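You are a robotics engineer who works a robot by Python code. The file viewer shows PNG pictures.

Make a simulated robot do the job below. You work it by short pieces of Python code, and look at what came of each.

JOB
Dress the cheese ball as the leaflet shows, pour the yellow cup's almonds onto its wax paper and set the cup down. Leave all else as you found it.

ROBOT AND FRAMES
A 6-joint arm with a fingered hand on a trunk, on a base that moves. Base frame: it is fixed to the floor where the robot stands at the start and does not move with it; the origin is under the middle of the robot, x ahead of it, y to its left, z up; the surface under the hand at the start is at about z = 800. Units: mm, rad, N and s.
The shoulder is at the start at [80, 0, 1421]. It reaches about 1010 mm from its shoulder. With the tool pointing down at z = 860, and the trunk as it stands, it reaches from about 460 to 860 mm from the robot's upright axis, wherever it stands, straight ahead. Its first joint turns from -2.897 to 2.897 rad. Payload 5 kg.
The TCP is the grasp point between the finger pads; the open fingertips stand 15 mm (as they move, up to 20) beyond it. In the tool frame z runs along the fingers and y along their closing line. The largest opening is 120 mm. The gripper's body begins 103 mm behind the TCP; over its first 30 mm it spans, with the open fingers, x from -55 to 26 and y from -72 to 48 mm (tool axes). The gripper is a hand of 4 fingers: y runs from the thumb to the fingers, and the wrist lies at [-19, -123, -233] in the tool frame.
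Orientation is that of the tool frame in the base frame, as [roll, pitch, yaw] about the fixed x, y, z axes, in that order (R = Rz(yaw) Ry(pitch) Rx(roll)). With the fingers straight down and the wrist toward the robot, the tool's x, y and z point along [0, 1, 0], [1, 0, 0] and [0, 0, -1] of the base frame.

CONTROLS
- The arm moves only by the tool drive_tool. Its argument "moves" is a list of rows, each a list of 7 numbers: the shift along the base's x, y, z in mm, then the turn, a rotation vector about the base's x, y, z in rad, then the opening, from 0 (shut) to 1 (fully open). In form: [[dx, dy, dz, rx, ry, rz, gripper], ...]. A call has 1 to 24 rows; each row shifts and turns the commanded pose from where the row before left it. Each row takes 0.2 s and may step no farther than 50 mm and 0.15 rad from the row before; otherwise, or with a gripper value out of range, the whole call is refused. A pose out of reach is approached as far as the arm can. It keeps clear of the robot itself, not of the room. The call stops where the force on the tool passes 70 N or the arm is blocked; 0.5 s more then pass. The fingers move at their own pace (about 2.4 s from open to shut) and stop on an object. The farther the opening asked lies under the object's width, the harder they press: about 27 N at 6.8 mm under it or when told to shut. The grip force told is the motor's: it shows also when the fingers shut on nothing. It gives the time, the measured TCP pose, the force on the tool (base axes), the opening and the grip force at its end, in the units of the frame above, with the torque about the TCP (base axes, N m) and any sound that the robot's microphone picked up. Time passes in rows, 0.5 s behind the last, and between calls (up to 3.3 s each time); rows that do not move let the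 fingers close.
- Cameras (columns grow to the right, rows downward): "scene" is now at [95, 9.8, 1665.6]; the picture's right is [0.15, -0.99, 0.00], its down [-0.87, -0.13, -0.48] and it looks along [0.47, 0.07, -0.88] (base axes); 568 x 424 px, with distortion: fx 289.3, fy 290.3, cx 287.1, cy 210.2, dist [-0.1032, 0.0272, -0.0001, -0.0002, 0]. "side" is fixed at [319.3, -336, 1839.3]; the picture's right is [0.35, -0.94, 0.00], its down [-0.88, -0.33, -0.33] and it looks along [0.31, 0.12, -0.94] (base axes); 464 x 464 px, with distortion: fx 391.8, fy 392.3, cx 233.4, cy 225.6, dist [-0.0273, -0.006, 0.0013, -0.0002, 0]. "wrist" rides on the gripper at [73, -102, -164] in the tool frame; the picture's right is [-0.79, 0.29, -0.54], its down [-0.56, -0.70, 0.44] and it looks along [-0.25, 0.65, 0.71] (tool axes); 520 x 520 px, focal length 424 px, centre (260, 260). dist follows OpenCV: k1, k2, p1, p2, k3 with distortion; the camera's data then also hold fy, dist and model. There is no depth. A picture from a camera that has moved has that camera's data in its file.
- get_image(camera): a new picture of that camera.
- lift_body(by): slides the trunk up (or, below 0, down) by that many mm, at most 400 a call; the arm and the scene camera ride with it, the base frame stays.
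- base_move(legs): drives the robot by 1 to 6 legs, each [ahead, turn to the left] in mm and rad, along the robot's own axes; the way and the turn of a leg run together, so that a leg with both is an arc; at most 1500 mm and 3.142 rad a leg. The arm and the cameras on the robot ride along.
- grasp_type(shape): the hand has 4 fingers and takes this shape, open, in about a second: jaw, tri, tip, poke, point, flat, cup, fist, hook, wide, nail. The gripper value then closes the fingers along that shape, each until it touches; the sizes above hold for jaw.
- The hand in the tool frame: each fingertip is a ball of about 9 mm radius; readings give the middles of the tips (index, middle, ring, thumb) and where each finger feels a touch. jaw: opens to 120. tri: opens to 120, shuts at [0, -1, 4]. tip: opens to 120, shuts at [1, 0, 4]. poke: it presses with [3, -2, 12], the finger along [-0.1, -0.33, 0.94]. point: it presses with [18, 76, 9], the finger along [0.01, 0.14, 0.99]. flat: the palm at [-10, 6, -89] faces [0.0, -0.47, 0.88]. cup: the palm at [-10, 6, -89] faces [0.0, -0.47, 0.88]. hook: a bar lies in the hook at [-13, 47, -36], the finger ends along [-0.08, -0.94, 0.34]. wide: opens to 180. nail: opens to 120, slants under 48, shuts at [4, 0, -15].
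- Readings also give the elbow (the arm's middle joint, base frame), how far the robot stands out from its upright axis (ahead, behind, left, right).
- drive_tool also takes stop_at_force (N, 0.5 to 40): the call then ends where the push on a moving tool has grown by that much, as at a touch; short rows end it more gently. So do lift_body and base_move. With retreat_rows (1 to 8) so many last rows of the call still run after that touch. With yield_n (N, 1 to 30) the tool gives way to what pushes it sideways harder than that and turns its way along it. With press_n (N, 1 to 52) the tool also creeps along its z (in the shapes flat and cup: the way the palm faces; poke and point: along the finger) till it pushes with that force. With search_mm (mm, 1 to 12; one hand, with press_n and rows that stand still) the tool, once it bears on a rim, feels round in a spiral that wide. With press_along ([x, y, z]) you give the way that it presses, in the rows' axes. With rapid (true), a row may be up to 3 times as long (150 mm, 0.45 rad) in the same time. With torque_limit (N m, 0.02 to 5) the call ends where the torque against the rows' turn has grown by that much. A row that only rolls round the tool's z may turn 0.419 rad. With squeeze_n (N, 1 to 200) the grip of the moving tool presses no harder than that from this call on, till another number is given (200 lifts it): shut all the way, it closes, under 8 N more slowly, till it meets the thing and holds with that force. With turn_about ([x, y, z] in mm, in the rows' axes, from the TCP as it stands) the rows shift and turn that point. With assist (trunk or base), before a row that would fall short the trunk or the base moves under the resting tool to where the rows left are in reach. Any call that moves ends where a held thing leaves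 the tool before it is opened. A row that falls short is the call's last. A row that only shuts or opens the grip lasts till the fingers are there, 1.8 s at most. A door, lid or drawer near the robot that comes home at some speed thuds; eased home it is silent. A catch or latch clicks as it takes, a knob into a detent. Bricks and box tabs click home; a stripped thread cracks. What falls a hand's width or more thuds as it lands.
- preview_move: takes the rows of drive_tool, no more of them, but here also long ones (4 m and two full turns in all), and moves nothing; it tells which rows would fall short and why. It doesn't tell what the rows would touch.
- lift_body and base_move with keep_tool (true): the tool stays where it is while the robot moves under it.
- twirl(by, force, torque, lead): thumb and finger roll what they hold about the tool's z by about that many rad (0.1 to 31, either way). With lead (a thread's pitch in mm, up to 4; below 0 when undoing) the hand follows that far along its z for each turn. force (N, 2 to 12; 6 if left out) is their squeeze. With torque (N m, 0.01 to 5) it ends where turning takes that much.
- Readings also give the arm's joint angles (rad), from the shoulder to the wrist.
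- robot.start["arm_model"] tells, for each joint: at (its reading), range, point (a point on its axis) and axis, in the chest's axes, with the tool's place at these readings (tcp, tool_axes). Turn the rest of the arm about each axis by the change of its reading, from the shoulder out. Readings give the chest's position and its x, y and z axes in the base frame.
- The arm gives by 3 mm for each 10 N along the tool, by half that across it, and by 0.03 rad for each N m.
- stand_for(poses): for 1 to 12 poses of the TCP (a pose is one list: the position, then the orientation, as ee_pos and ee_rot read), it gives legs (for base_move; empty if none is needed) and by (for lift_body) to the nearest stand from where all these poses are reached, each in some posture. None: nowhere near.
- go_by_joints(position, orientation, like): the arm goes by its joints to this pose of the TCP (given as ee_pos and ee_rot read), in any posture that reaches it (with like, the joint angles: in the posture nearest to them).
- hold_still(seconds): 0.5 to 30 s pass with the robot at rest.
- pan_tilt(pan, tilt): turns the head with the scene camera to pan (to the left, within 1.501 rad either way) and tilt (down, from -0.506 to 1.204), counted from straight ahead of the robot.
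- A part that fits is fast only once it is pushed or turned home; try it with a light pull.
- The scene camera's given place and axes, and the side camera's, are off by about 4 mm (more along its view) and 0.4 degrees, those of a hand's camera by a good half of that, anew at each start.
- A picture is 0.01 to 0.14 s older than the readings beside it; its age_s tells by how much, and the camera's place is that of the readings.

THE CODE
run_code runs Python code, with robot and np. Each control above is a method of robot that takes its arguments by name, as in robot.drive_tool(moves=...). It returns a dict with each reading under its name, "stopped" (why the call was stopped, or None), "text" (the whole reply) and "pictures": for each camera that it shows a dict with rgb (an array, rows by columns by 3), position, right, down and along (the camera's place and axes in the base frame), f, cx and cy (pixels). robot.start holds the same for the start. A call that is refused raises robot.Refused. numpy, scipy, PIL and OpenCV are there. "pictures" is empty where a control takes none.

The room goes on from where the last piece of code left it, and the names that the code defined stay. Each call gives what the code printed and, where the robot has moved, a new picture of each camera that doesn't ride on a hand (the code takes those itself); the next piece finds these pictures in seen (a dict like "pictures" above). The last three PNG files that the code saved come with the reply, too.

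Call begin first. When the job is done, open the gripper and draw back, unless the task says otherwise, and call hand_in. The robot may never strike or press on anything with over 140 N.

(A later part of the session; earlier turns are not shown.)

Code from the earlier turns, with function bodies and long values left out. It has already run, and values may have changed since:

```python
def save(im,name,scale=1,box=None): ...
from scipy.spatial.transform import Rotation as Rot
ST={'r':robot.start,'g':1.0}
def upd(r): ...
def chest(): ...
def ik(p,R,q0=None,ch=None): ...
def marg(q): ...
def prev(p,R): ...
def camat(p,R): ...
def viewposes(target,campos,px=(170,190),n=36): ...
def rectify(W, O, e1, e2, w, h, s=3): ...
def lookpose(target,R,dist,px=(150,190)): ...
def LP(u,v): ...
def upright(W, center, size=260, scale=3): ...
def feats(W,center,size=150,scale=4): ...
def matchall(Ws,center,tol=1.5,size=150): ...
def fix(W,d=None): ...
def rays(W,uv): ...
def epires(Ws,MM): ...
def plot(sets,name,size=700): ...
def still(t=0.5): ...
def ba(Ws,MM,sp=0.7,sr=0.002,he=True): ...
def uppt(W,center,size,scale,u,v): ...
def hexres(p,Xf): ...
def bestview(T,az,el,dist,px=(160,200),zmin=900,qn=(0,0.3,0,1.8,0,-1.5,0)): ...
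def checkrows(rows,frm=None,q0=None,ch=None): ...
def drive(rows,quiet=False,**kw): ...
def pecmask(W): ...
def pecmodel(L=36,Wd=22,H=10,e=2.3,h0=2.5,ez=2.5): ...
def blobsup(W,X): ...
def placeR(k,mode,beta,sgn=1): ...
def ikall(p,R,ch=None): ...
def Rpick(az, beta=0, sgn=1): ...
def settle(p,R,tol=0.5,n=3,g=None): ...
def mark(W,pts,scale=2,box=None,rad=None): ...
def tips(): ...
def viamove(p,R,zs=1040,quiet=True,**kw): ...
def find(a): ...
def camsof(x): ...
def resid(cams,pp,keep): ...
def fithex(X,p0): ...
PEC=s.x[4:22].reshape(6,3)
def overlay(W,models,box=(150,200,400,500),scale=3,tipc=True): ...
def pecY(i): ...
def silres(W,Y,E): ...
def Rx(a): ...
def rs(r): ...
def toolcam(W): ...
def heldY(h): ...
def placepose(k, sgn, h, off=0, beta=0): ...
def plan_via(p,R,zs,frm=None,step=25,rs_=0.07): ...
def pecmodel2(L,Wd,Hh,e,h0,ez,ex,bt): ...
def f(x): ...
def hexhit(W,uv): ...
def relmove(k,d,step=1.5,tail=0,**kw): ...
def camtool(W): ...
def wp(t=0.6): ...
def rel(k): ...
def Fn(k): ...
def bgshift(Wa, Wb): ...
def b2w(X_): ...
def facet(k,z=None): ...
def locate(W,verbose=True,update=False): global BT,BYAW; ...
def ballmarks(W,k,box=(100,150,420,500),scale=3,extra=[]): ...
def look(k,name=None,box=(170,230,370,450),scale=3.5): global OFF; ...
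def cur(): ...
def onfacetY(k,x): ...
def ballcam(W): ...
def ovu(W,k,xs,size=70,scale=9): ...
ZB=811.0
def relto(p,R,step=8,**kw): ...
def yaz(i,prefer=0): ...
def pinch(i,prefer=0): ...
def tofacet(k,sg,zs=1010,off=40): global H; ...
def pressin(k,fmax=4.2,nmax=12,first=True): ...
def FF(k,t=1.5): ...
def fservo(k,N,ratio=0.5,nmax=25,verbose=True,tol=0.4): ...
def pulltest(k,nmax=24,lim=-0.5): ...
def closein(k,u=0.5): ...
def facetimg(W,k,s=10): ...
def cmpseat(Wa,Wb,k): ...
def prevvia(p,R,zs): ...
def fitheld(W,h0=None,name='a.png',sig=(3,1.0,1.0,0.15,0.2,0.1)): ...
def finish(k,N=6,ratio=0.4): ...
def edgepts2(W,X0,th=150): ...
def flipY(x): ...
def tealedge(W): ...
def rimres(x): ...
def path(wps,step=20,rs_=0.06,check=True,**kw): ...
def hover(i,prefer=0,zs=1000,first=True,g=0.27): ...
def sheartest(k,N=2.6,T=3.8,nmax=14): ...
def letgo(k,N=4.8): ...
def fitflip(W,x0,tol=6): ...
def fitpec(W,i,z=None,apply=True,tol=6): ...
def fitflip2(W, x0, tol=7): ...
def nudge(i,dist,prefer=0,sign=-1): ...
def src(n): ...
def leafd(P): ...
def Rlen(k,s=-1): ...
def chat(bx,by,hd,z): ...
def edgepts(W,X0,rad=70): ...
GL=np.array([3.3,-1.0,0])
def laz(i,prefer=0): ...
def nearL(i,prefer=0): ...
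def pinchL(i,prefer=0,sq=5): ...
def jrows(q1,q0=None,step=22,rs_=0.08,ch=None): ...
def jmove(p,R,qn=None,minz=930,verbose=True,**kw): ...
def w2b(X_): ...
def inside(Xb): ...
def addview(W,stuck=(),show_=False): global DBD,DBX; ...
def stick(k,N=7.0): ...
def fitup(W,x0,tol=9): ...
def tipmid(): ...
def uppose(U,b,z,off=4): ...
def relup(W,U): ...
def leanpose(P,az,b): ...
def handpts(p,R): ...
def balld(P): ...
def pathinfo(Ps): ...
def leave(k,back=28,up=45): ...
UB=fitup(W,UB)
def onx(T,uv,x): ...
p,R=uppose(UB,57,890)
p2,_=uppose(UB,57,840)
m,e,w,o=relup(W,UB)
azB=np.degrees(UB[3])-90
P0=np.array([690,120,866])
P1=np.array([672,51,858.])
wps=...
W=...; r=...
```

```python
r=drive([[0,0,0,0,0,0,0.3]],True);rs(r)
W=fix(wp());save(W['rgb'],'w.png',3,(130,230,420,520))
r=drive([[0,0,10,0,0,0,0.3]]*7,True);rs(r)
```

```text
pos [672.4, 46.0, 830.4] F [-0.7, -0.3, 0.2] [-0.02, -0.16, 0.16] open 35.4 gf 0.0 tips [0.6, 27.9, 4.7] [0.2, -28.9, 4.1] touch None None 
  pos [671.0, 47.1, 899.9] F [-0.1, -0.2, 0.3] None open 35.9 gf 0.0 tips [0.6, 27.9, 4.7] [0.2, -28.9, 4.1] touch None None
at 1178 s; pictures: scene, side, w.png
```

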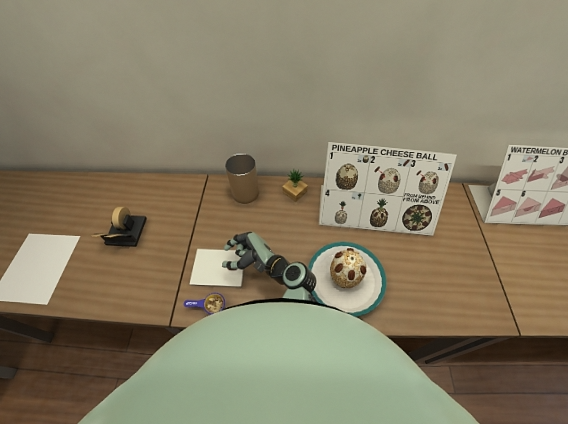

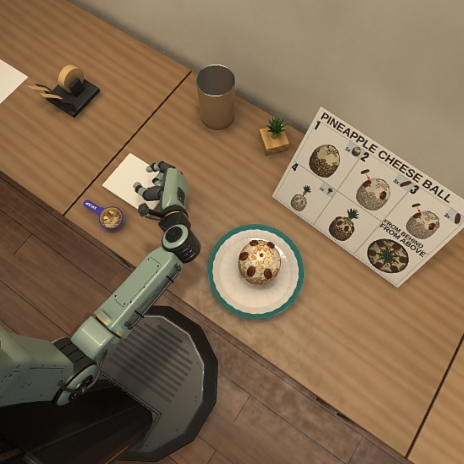

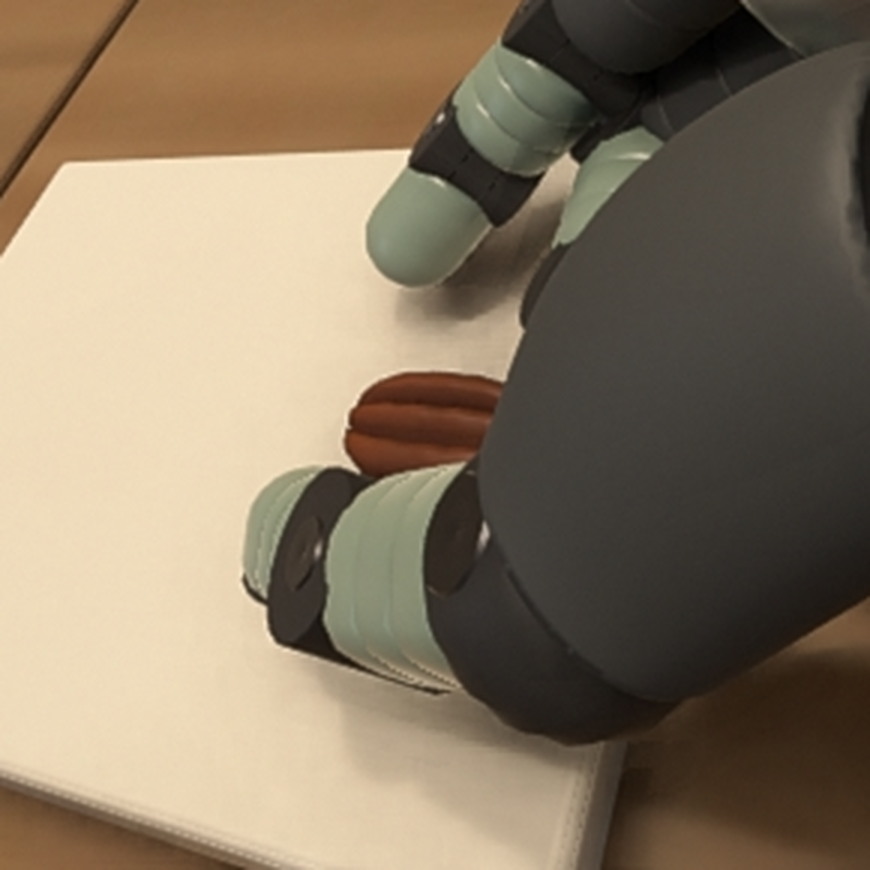

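```python
r=upd(robot.lift_body(by=95));print(chest()[0],r['ee_pos'])
r=upd(robot.grasp_type(shape='nail'));ST['g']=1.0
r=drive([[0,0,0,0,0,0,0.36]],True)
PEC[2]=[670,44,78]
a,b,t=PEC[2];R=Rpick(laz(2,60))
r=jmove(np.array([a,b,940.])-R@GL,R,minz=890);rs(r)
r=path([(np.array([a,b,ZB+34])-R@GL,R)],step=20);rs(r)
W=fix(wp())
fitpec(W,2,tol=10);save(overlay(W,[pecY(2)],(100,180,420,520),2.5,False),'b.png');rs(ST['r'])
```

```text
[ 142.5  -28.4 1544. ] [672.6, 46.0, 994.9]
q [-0.12  0.17  0.    1.58  0.64 -1.64 -1.36]
n 25 min z 944.0 leaf 261.0 ball 203.0 tcp [[672.0, 48.0, 994.0], [668.0, 60.0, 977.0], [664.0, 65.0, 961.0], [662.0, 64.0, 949.0], [663.0, 59.0, 942.0], [667.0, 52.0, 938.0], [673.0, 44.0, 940.0]]
  pos [673.1, 43.8, 940.7] F [-0.3, 0.1, -0.3] None open 42.9 gf 0.1 tips [2.8, 30.9, -15.0] [1.9, -32.0, -15.4] touch None None 
  pos [673.0, 44.4, 844.6] F [0.8, 0.9, 0.2] None open 42.9 gf 0.0 tips [2.8, 30.9, -15.0] [1.9, -32.0, -15.4] touch None None 
pec 2 [669.45  44.04  78.  ] d [-0.55  0.04  0.  ] n 99 res 0.2 0.6
  pos [672.8, 45.7, 844.6] F [-1.2, -1.0, 0.0] [0.14, 0.25, 0.06] open 42.9 gf 0.0 tips [2.8, 30.9, -15.0] [1.9, -32.0, -15.4] touch None None
at 1190 s; pictures: scene, side, b.png
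```

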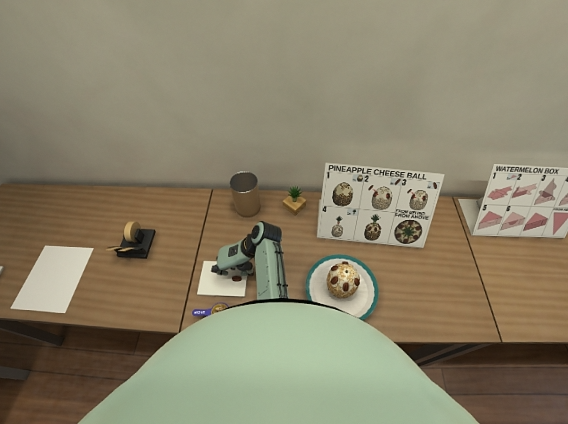

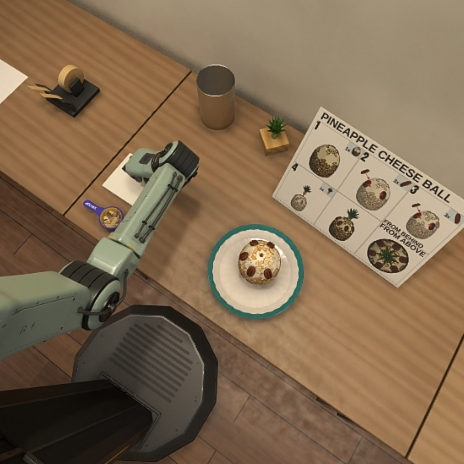

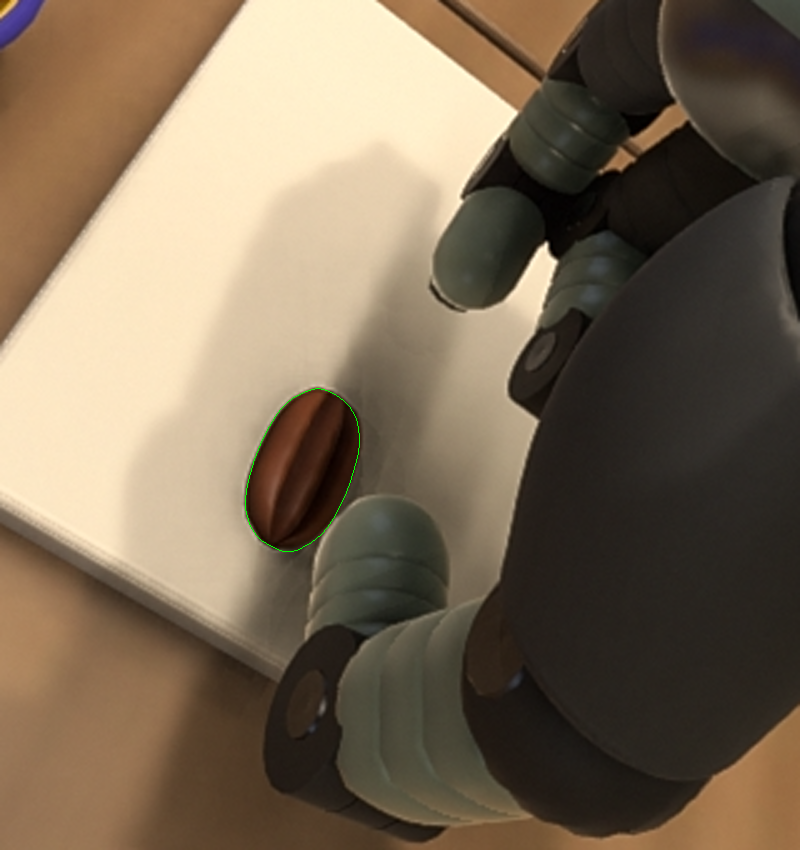

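```python
nearL(2,60);pinchL(2,60)
W=ST['W'];h=fitheld(fix(W),np.array([3.8,-1,-8,0,0,0.]),name='c.png',sig=(2,1,1,0.08,0.2,0.15))
H=np.r_[h[:3],0,0,0]
r=path([([660,20,1020.],None)],step=20);rs(r)
p,R=placepose(2,-1,H,32)
for d in ([0,0,0],[0,0,45],[0,0,60]):
    q,e=ik(p+d,R,[0.6,0.6,0,0.8,0,-1.7,0.6]);print(d,q,round(e,1),round(marg(q),2),leafd(handpts(p+d,R)).min().round(),balld(handpts(p+d,R)).min().round())
q,e=ik(p+[0,0,50],R,[0.6,0.6,0,0.8,0,-1.7,0.6]);rows,Ps=jrows(q);pathinfo(Ps)
```

```text
pec 2 [671.57  45.15  76.78] d [ 2.13  1.11 -1.22] n 76 res 0.01 0.38
pecan in tool [3.48 0.13 9.56] tips [2.8, 30.9, -15.0] [1.9, -32.0, -15.4]
  pos [673.4, 46.3, 805.4] F [0.4, 0.4, 3.7] [0.08, 0.3, 1.15] open 42.8 gf 0.0 tips [2.8, 30.9, -15.0] [1.9, -32.0, -15.4] touch [[7.4, 25.1, -5.6], None, None, None] None 
  pos [674.1, 45.3, 807.7] F [-1.3, -0.3, 5.2] [-0.14, -0.16, 3.03] open 27.8 gf 5.1 tips [3.9, 22.3, -15.2] [3.2, -25.4, -16.1] touch [[4.1, 16.2, -9.6], None, None, [3.6, -18.7, -8.4]] None 
  pos [673.1, 44.9, 821.7] F [-0.6, -0.3, -0.2] None open 26.8 gf 4.6 tips [4.4, 21.4, -14.4] [2.5, -25.3, -15.4] touch [[3.1, 17.1, -6.5], None, None, [3.6, -17.7, -7.2]] None 
  pos [673.3, 44.9, 821.7] F [-0.1, -0.1, 0.2] [0.15, -0.06, -0.03] open 26.8 gf 4.7 tips [4.4, 21.4, -14.4] [2.5, -25.3, -15.4] touch [[3.5, 16.6, -6.7], None, None, [2.9, -18.1, -6.7]] None 
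held [ 5.03 -1.42 -7.59] [  1.74 -19.56  -0.12] n 31 sd 0.2
  pos [660.2, 19.4, 1018.2] F [-0.4, 0.5, -0.4] None open 26.8 gf 5.3 tips [4.4, 21.4, -14.4] [2.5, -25.3, -15.4] touch [[2.9, 17.4, -6.6], None, None, [3.4, -17.9, -7.0]] None 
[0, 0, 0] [ 0.7   0.65  0.    0.74  0.17 -1.75  0.44] 0.0 0.26 114.0 35.0
[0, 0, 45] [ 0.7   0.61  0.    0.94  0.18 -1.91  0.46] 0.0 0.09 137.0 54.0
[0, 0, 60] [ 0.7   0.6   0.    1.    0.18 -1.96  0.47] 0.0 0.05 145.0 62.0
n 37 min z 924.0 leaf 115.0 ball 44.0 tcp [[661.0, 19.0, 1019.0], [670.0, -50.0, 1002.0], [669.0, -118.0, 990.0], [661.0, -185.0, 982.0], [644.0, -250.0, 976.0], [617.0, -315.0, 972.0], [580.0, -377.0, 968.0]]
at 1202 s; pictures: scene, side, a.png, b.png, c.png
```

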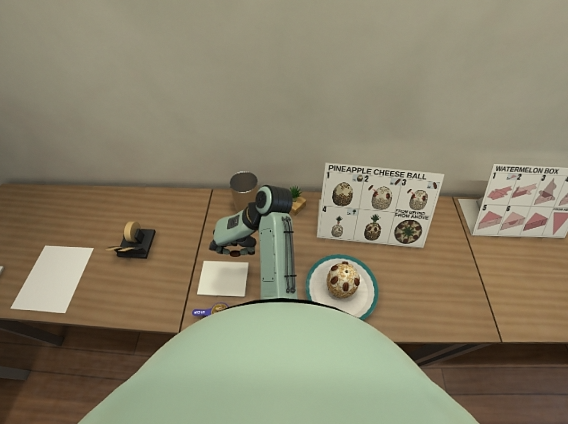

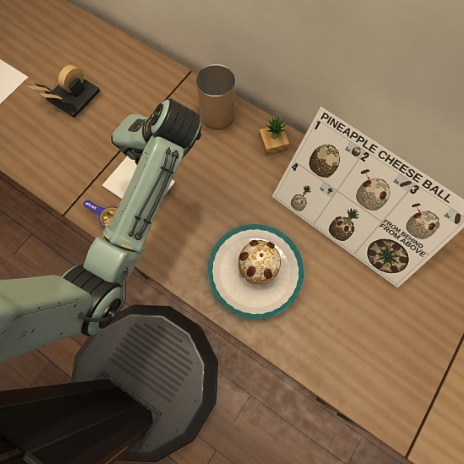

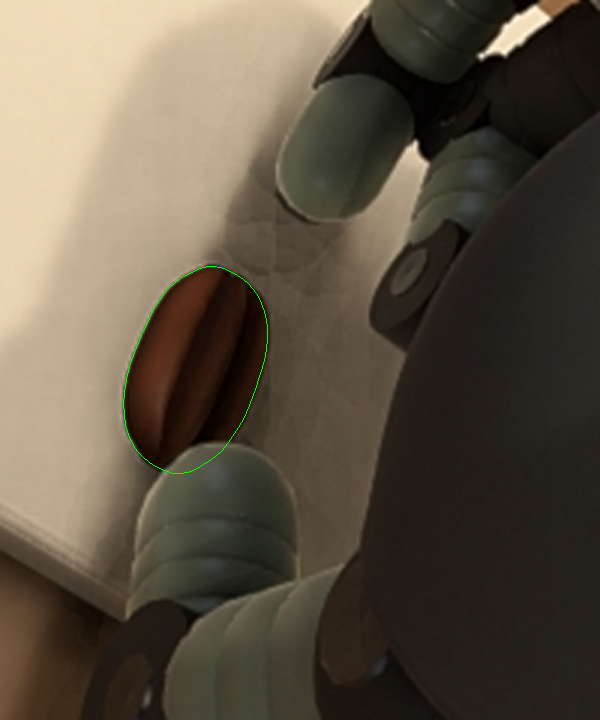

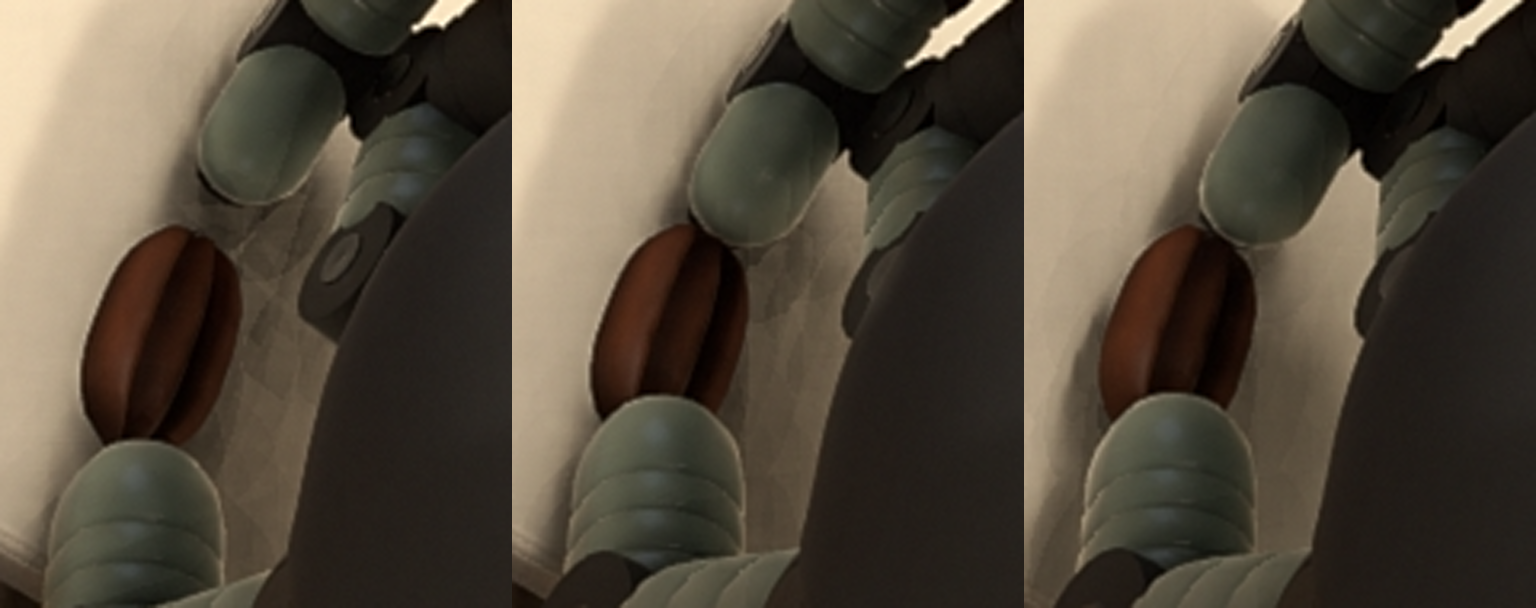

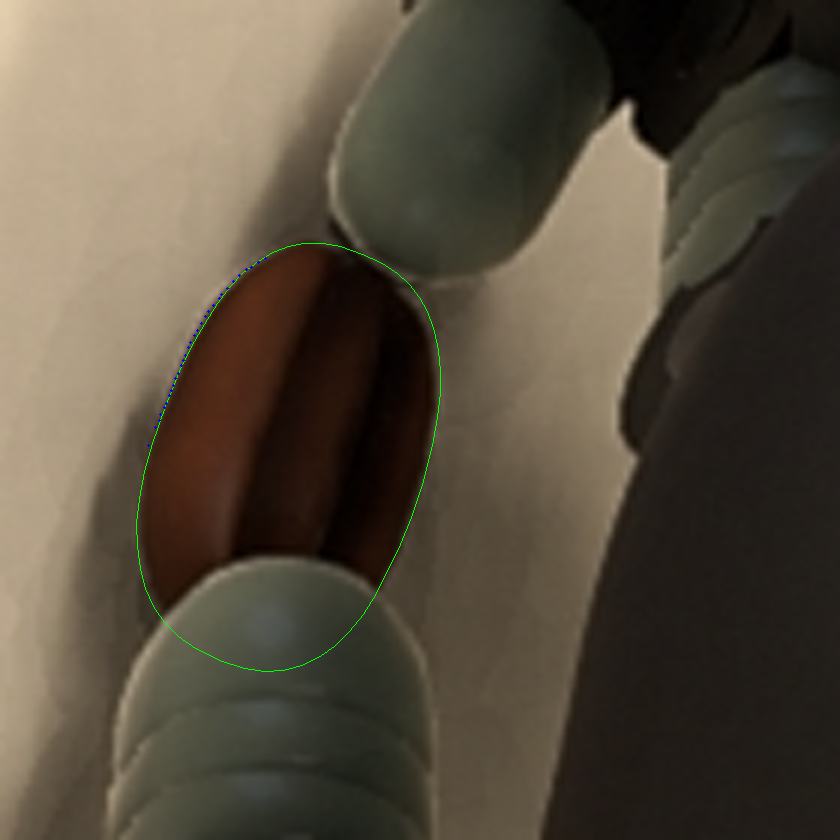

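```python
H=np.array([4.8,-1.5,-7.6,0,0,0.])
p,R=placepose(2,-1,H,32)
r=jmove(p+[0,0,50],R,qn=[0.6,0.6,0,0.8,0,-1.7,0.6],minz=900);rs(r)
if not r['stopped']:
    r=path([(p,R)],step=10,stop_at_force=3);rs(r)
    W,im=look(2,'b.png',(60,170,420,520),2.5)
    h=fitheld(W,H,sig=(2,1,1,0.08,0.1,0.15))
```

```text
q [ 0.7   0.6   0.    0.96  0.18 -1.93  0.47]
n 37 min z 924.0 leaf 114.0 ball 44.0 tcp [[661.0, 19.0, 1019.0], [670.0, -50.0, 1002.0], [669.0, -118.0, 990.0], [661.0, -185.0, 982.0], [644.0, -250.0, 976.0], [618.0, -315.0, 972.0], [580.0, -377.0, 968.0]]
  pos [579.2, -376.9, 966.6] F [0.2, -0.2, -0.1] None open 26.8 gf 4.8 tips [4.4, 21.4, -14.4] [2.5, -25.3, -15.4] touch [[3.4, 16.8, -7.4], None, None, [2.5, -18.5, -6.2]] None 
  pos [580.7, -375.1, 919.3] F [0.3, 0.2, -0.1] None open 26.8 gf 4.8 tips [4.4, 21.4, -14.4] [2.5, -25.3, -15.4] touch [[3.7, 17.4, -7.3], None, None, [3.0, -17.7, -6.8]] None 
locate 80 ball [15.34 -4.78 -1.34] yaw -3.28 res 0.48
rel [-0.4   2.48 29.88] F(rt,up,n) [ 0.34 -0.28 -0.18] open 26.8 touch [[3.2, 17.5, -7.4], None, None, [3.0, -18.3, -6.5]]
held [ 4.74 -1.63 -7.31] [2.99 2.14 1.45] n 95 sd 0.34
at 1213 s; pictures: scene, side, b.png, a.png
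```

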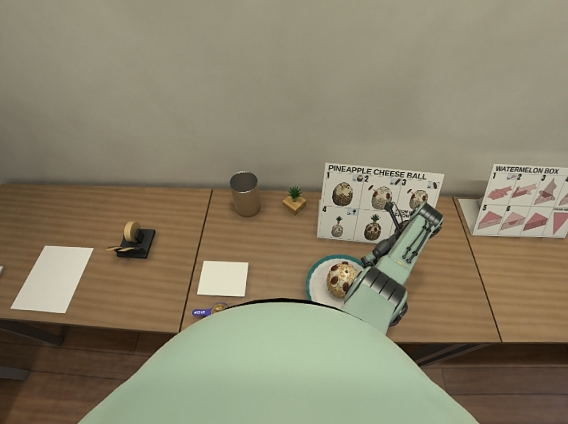

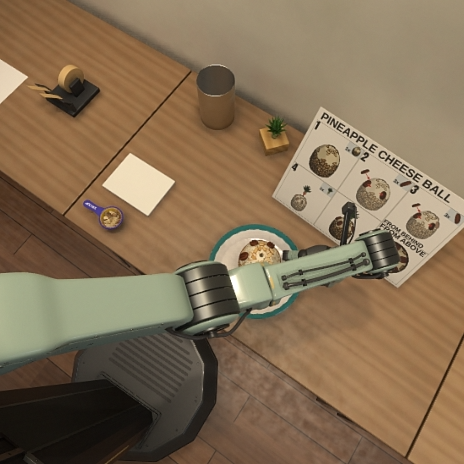

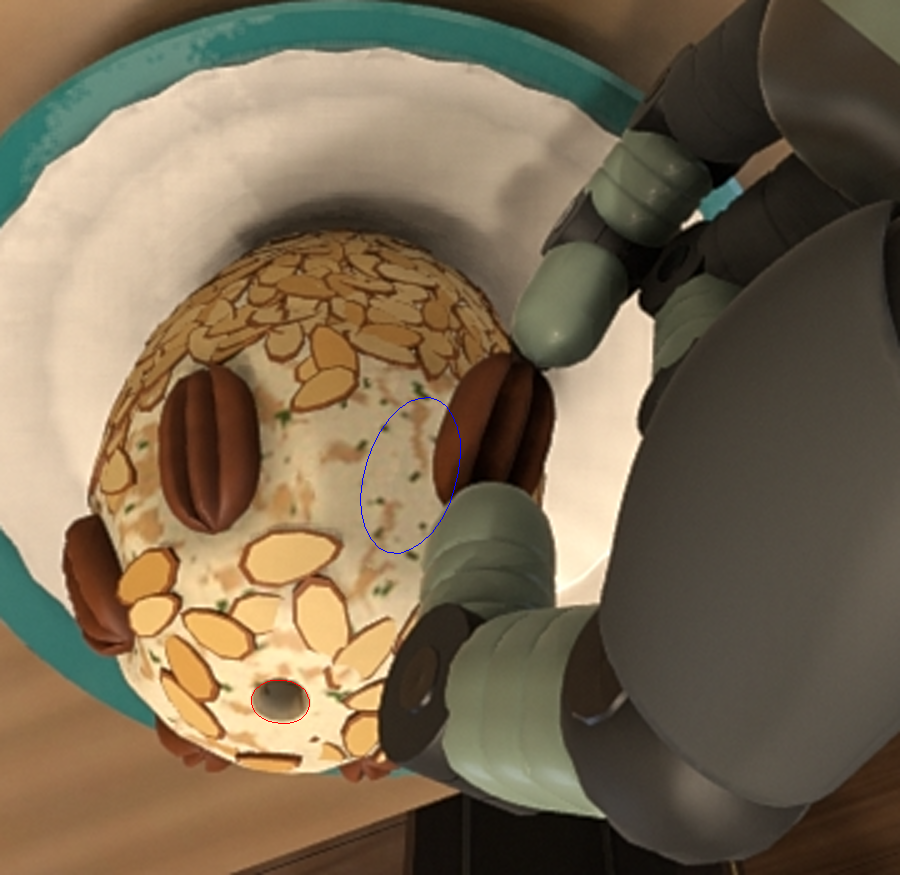

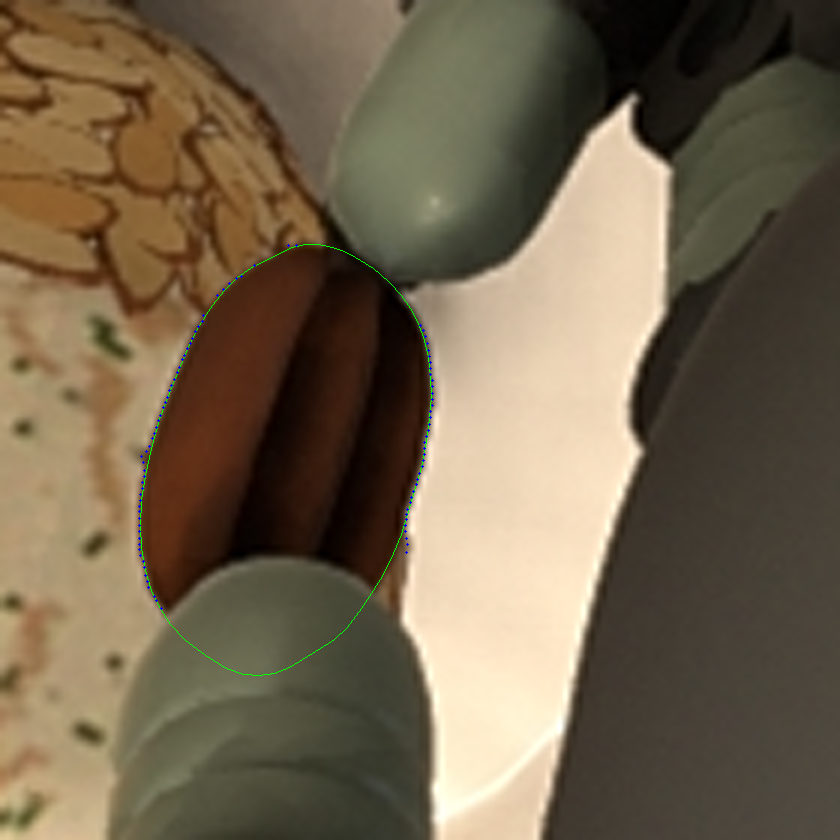

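```python
addview(W)
H=np.array([4.8,-1.6,-7.4,0,0,0.])
p,R=placepose(2,-1,np.r_[H[:3],np.radians(1.6),0,np.radians(1.0)],25)
p0,R0=ST['W']['tool'];print('rot err',np.degrees(Rot.from_matrix(R0.T@R).as_rotvec()))
relto(p0,R)
W,im=look(2)
im=closein(2,u=0.3);save(im,'c.png')
d=rel(2)
if abs(d[0])<1.5 and abs(d[1])<1.5 and d[2]<3: stick(2)
```

```text
added 807
rot err [-1.28  0.29 -0.75]
locate 477 ball [16.36 -5.75 -0.4 ] yaw -3.24 res 0.15
rel [-1.4   3.38 29.66] F(rt,up,n) [ 0.05 -0.04 -0.05] open 26.8 touch [[3.0, 17.4, -6.6], None, None, [2.4, -19.2, -5.6]]
locate 356 ball [15.85 -5.27 -0.15] yaw -3.3 res 0.18
rel [ 1.01 -1.27 10.73] F(rt,up,n) [-0.25 -0.05  0.  ] open 26.8 touch [[2.6, 17.0, -7.1], None, None, [3.3, -17.7, -5.8]]
locate 314 ball [14.62 -4.35 -0.26] yaw -3.23 res 0.19
rel [-0.48 -0.37  2.9 ] F(rt,up,n) [ 0.09 -0.09  0.04] open 26.8 touch [[2.5, 17.5, -7.1], None, None, [3.2, -18.6, -6.1]]
locate 320 ball [15.33 -3.81 -0.36] yaw -3.16 res 0.17
rel [-0.5   0.28  0.91] F(rt,up,n) [-0.44  0.09 -0.23] open 26.8 touch [[3.2, 16.6, -7.3], None, None, [3.3, -18.6, -6.1]]
0 [ 0.   0.  -0.6] [-0.07  0.29 -0.14] 26.8  []
1 [ 0.   0.  -0.6] [0.13 0.2  0.3 ] 26.8  []
2 [ 0.   0.  -0.6] [-0.57  0.14 -0.06] 26.8  []
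3 [ 0.   0.  -0.6] [-1.08 -0.64  1.57] 26.8  []
4 [-0.16 -0.44 -0.15] [0.77 2.31 2.24] 26.8  []
5 [ 0.12  0.14 -0.45] [-0.63  2.29  2.86] 26.6  []
6 [-0.09  0.07 -0.45] [0.54 1.36 3.06] 26.6  []
7 [ 0.08 -0.15 -0.45] [-0.38  0.05  3.65] 26.7  []
8 [-0.06 -0.5  -0.15] [0.2  3.56 3.91] 26.7  []
9 [ 0.03  0.25 -0.45] [-0.6   3.58  5.58] 26.9  []
10 [-0.09  0.1  -0.45] [-0.76  3.13  5.42] 26.9  []
11 [-0.11  0.   -0.45] [-1.1   1.87  6.22] 27.2  []
12 [-0.17 -0.28 -0.45] [-1.18  1.82  6.23] 27.2  []
13 [-0.18 -0.29 -0.45] [-0.68  3.83  7.75] 27.3  []
locate 320 ball [14.92 -3.4  -0.55] yaw -3.14 res 0.2
rel [-0.35  0.4  -0.24] F(rt,up,n) [0.27 3.82 7.52] open 27.3 touch [[2.9, 16.3, -6.2], None, None, [1.7, -19.3, -7.5]]
  pos [575.0, -349.6, 902.2] F [2.0, -4.5, 6.9] [1.3, -4.43, 7.07] open 27.3 gf 5.2 tips [3.2, 21.5, -14.6] [2.5, -25.3, -15.4] touch [[2.9, 16.3, -6.2], None, None, [1.7, -19.3, -7.5]] None 
  pos [575.0, -349.6, 902.2] F [-0.3, -0.6, 0.0] [0.12, -0.2, 0.21] open 34.7 gf 0.1 tips [2.5, 26.9, -13.8] [2.5, -27.8, -16.0] touch None None 
locate 324 ball [15.69 -3.5   0.51] yaw -3.15 res 0.2
rel [-0.32  0.38 -0.36] F(rt,up,n) [-0.09 -0.36  0.25] open 34.7 touch None
  pos [575.0, -349.6, 902.2] F [-1.3, 0.6, -0.2] [0.0, -0.41, -0.19] open 34.7 gf 0.2 tips [2.5, 26.9, -13.8] [2.5, -27.8, -16.0] touch None None
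at 1239 s; pictures: scene, side, c.png, a.png, b.png
```

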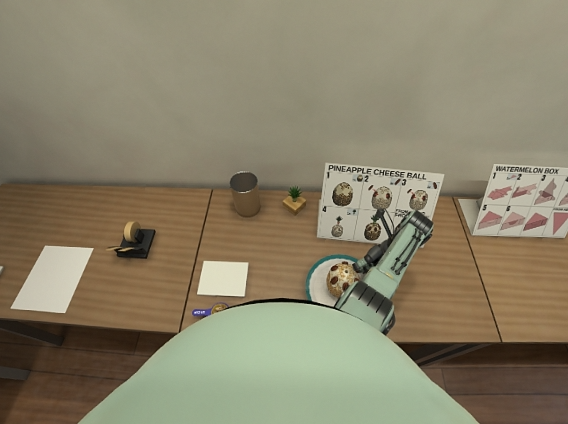

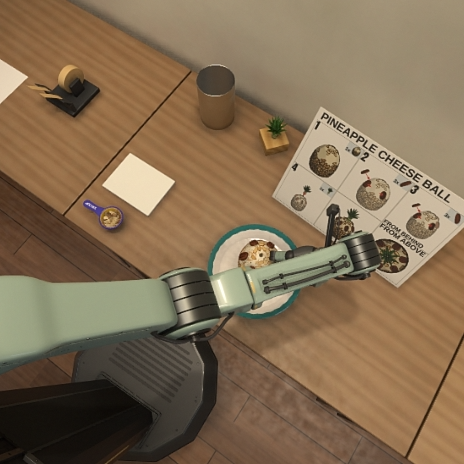

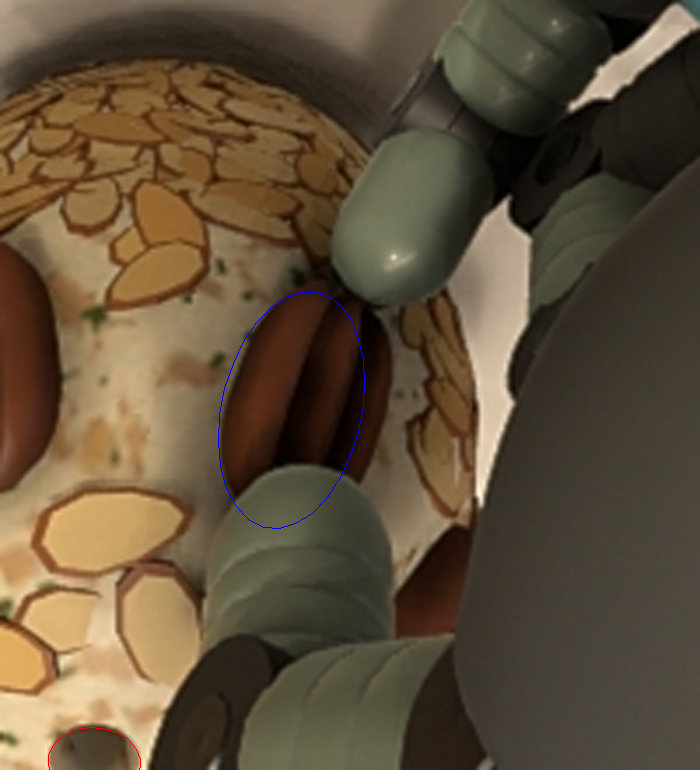

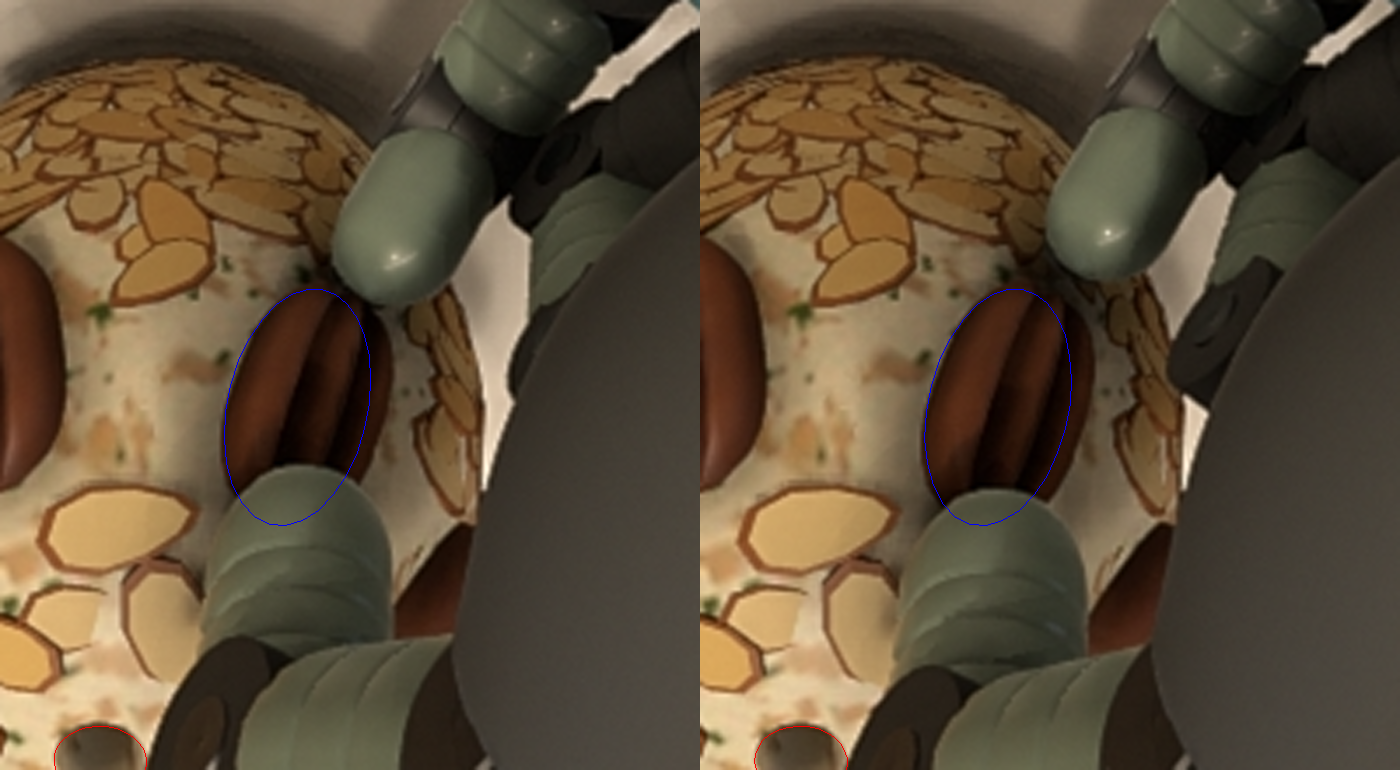

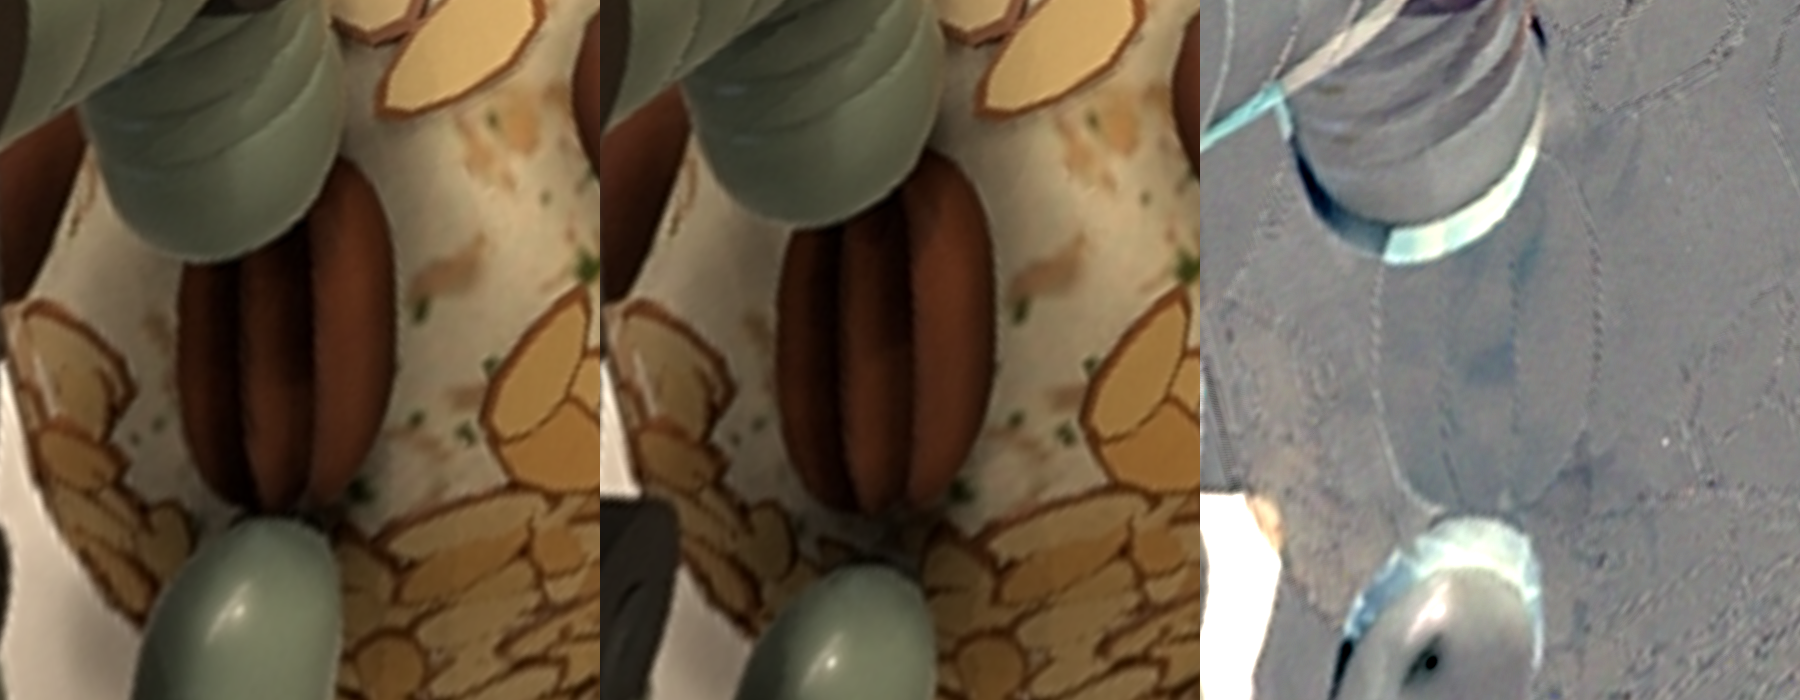

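```python
leave(2,back=34,up=50)
r=jmove(np.array([680,-60,1040.]),Rpick(-10),minz=900);rs(r)
```

```text
pos [575.0, -349.6, 902.2] F [-0.1, -0.2, -0.1] [-0.1, -0.25, 0.17] open 42.4 gf 0.1 tips [3.3, 31.3, -14.2] [3.2, -31.9, -16.2] touch None None 
locate 384 ball [14.48 -4.07  1.16] yaw -3.2 res 0.16
rel [ 0.28 -0.45 29.85] F(rt,up,n) [0.16 0.13 0.23] open 42.8 touch None
added 842
  pos [580.4, -375.6, 967.8] F [0.0, -0.7, 0.3] None open 42.8 gf 0.0 tips [3.3, 31.3, -14.2] [3.2, -31.9, -16.2] touch None None 
locate 466 ball [14.94 -4.07 -0.19] yaw -3.16 res 0.18
rel [-0.13 42.91 55.21] F(rt,up,n) [0.42 0.1  0.28] open 42.8 touch None
added 727
q [-0.16 -0.04  0.    2.14 -0.08 -1.46  0.12]
n 21 min z 920.0 leaf 98.0 ball 42.0 tcp [[582.0, -376.0, 966.0], [618.0, -336.0, 953.0], [647.0, -292.0, 948.0], [670.0, -244.0, 952.0], [685.0, -194.0, 965.0], [691.0, -143.0, 986.0], [687.0, -92.0, 1016.0]]
  pos [677.6, -59.7, 1043.2] F [0.2, -0.9, 0.6] None open 42.8 gf 0.1 tips [3.3, 31.3, -14.2] [3.2, -31.9, -16.2] touch None None
at 1249 s; pictures: scene, side, a.png, b.png
```

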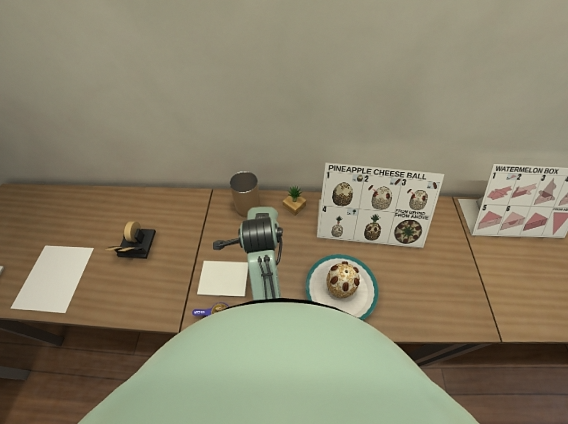

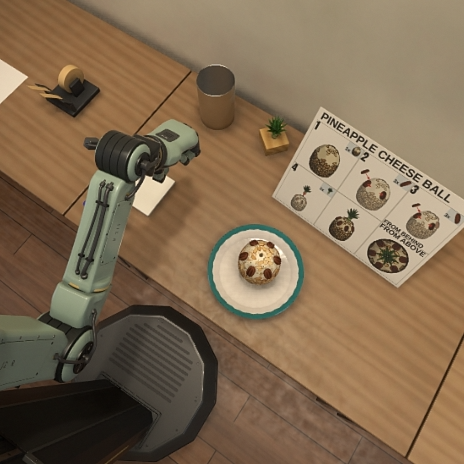

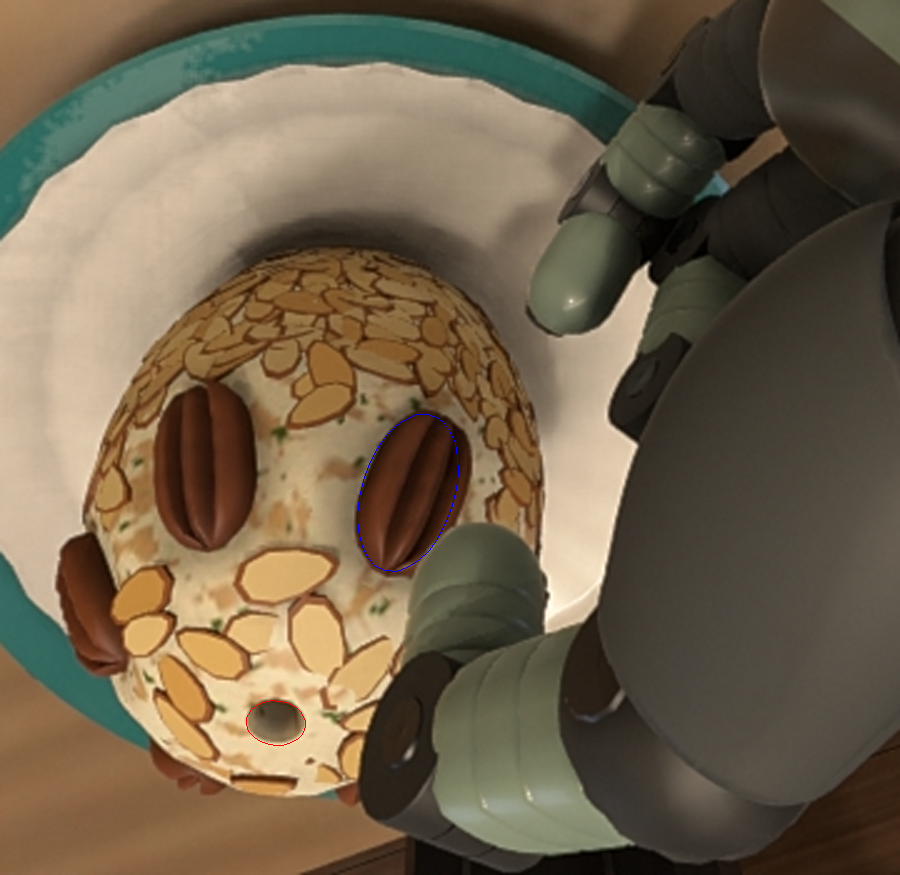

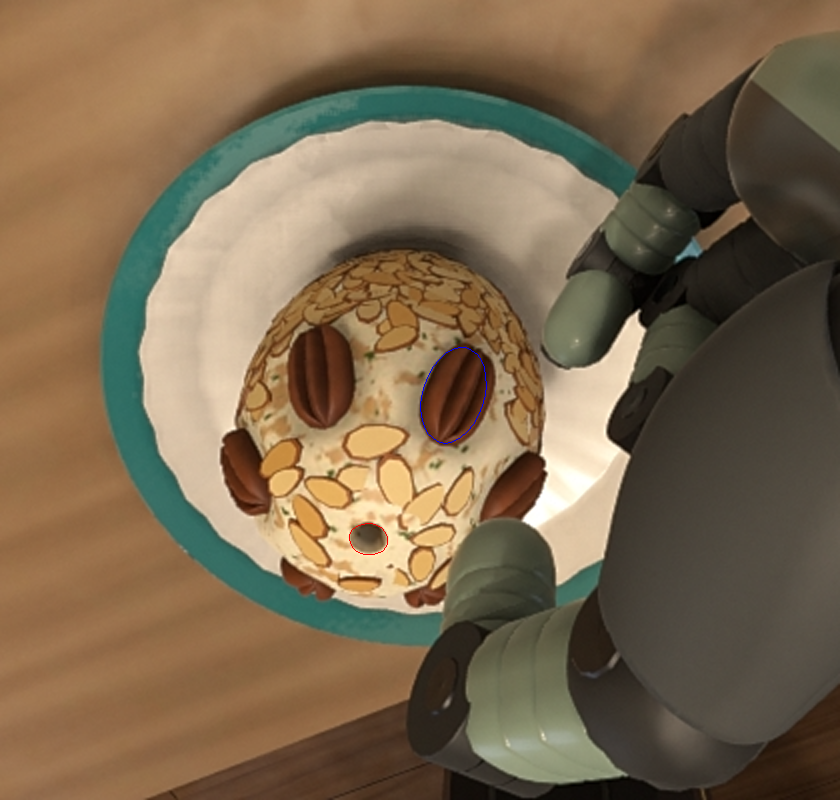

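```python
r=upd(robot.lift_body(by=-120));print(chest()[0],r['ee_pos'])
CRN=np.array([957,-229,870.])
def views(T,az,el,dist,px=(150,230),zmin=850,lmin=45):
    d=np.array([np.cos(np.radians(az))*np.cos(np.radians(el)),np.sin(np.radians(az))*np.cos(np.radians(el)),np.sin(np.radians(el))])
    out=[]
    for a,p,R,q in viewposes(T,T+d*dist,px=px,n=24):
        HP=handpts(p,R)
        dc=np.linalg.norm(HP-T,axis=1).min();dt=np.where(HP[:,2]<1010,np.linalg.norm(HP[:,:2]-[991,-34],axis=1)-50,999).min()
        if HP[:,2].min()<zmin or marg(q)<0.12 or leafd(HP).min()<lmin or dc<60 or dt<40: continue
        out.append((np.abs(q-np.array(ST['r']['joint angles'])).sum(),p,R,q,HP[:,2].min(),leafd(HP).min(),dc,dt))
    out.sort(key=lambda o:o[0]);return out
for az,el,dist in ((165,15,260),(165,25,260),(140,20,260),(165,50,260)):
    o=views(CRN,az,el,dist);print(az,el,len(o),[(x[1].round().tolist(),x[3].round(2).tolist(),*[round(v) for v in x[4:]]) for x in o[:2]])
```

```text
[ 141.5  -29.7 1425.2] [679.2, -59.6, 921.7]
165 15 3 [([910.0, -227.0, 958.0], [-0.04, 0.22, 0.0, 1.47, -0.27, -0.41, -1.4], 916, 53, 88, 71), ([915.0, -209.0, 959.0], [-0.09, 0.22, 0.0, 1.44, -0.41, -0.39, -1.52], 914, 73, 88, 56)]
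165 25 1 [([929.0, -219.0, 966.0], [-0.07, 0.31, 0.0, 1.47, -0.2, -0.66, -1.65], 938, 63, 88, 60)]
140 20 2 [([878.0, -246.0, 930.0], [-0.12, 0.29, 0.0, 1.44, -0.86, -0.79, 0.12], 917, 63, 88, 95), ([890.0, -239.0, 944.0], [-0.15, 0.33, 0.0, 1.4, -0.88, -0.82, -0.11], 939, 69, 88, 56)]
165 50 3 [([969.0, -238.0, 969.0], [-0.03, 0.66, 0.0, 1.17, -0.07, -1.14, -1.65], 947, 57, 88, 55), ([973.0, -219.0, 968.0], [-0.06, 0.63, 0.0, 1.19, -0.1, -1.14, -1.87], 936, 79, 88, 54)]
at 1251 s; pictures: scene, side
```

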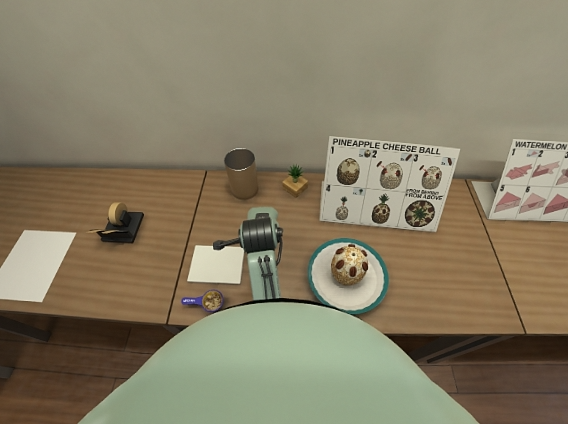

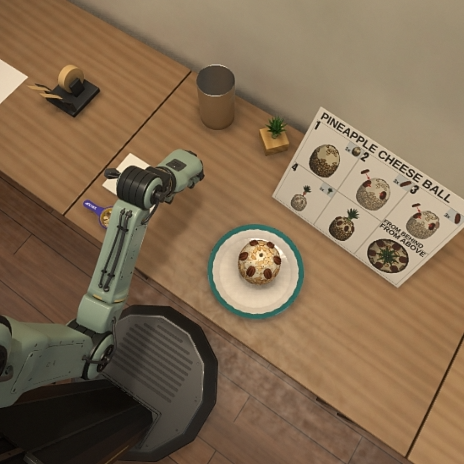

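```python
o=views(CRN,148,16,310,px=(170,210));print([(x[1].round().tolist(),x[3].round(2).tolist(),*[round(v) for v in x[4:]]) for x in o[:4]])
_,p,R,q,*_=o[0]
r=jmove(p,R,qn=q,minz=860);rs(r)
C1=fix(wp());save(C1['rgb'],'w.png',2);save(upright(C1,CRN,180,5),'a.png')
```

```text
[([828.0, -234.0, 925.0], [-0.09, 0.12, 0.0, 1.65, -0.72, -0.72, 0.02], 910, 75, 120, 128), ([822.0, -234.0, 907.0], [-0.05, 0.09, 0.0, 1.64, -0.68, -0.66, 0.25], 887, 58, 120, 150), ([837.0, -229.0, 943.0], [-0.13, 0.15, 0.0, 1.63, -0.78, -0.77, -0.19], 935, 82, 120, 104), ([818.0, -230.0, 887.0], [-0.02, 0.06, 0.0, 1.62, -0.67, -0.59, 0.51], 865, 45, 120, 171)]
q [-0.09  0.12  0.    1.65 -0.72 -0.72  0.02]
n 15 min z 908.0 leaf 75.0 ball 155.0 tcp [[678.0, -60.0, 923.0], [705.0, -91.0, 916.0], [729.0, -122.0, 913.0], [751.0, -150.0, 912.0], [772.0, -177.0, 913.0], [791.0, -200.0, 917.0], [810.0, -219.0, 921.0], [828.0, -234.0, 925.0]]
  pos [831.1, -233.3, 923.3] F [-0.1, 0.2, -0.5] None open 42.8 gf 0.1 tips [3.3, 31.3, -14.2] [3.2, -31.9, -16.2] touch None None
at 1255 s; pictures: scene, side, w.png, a.png
```

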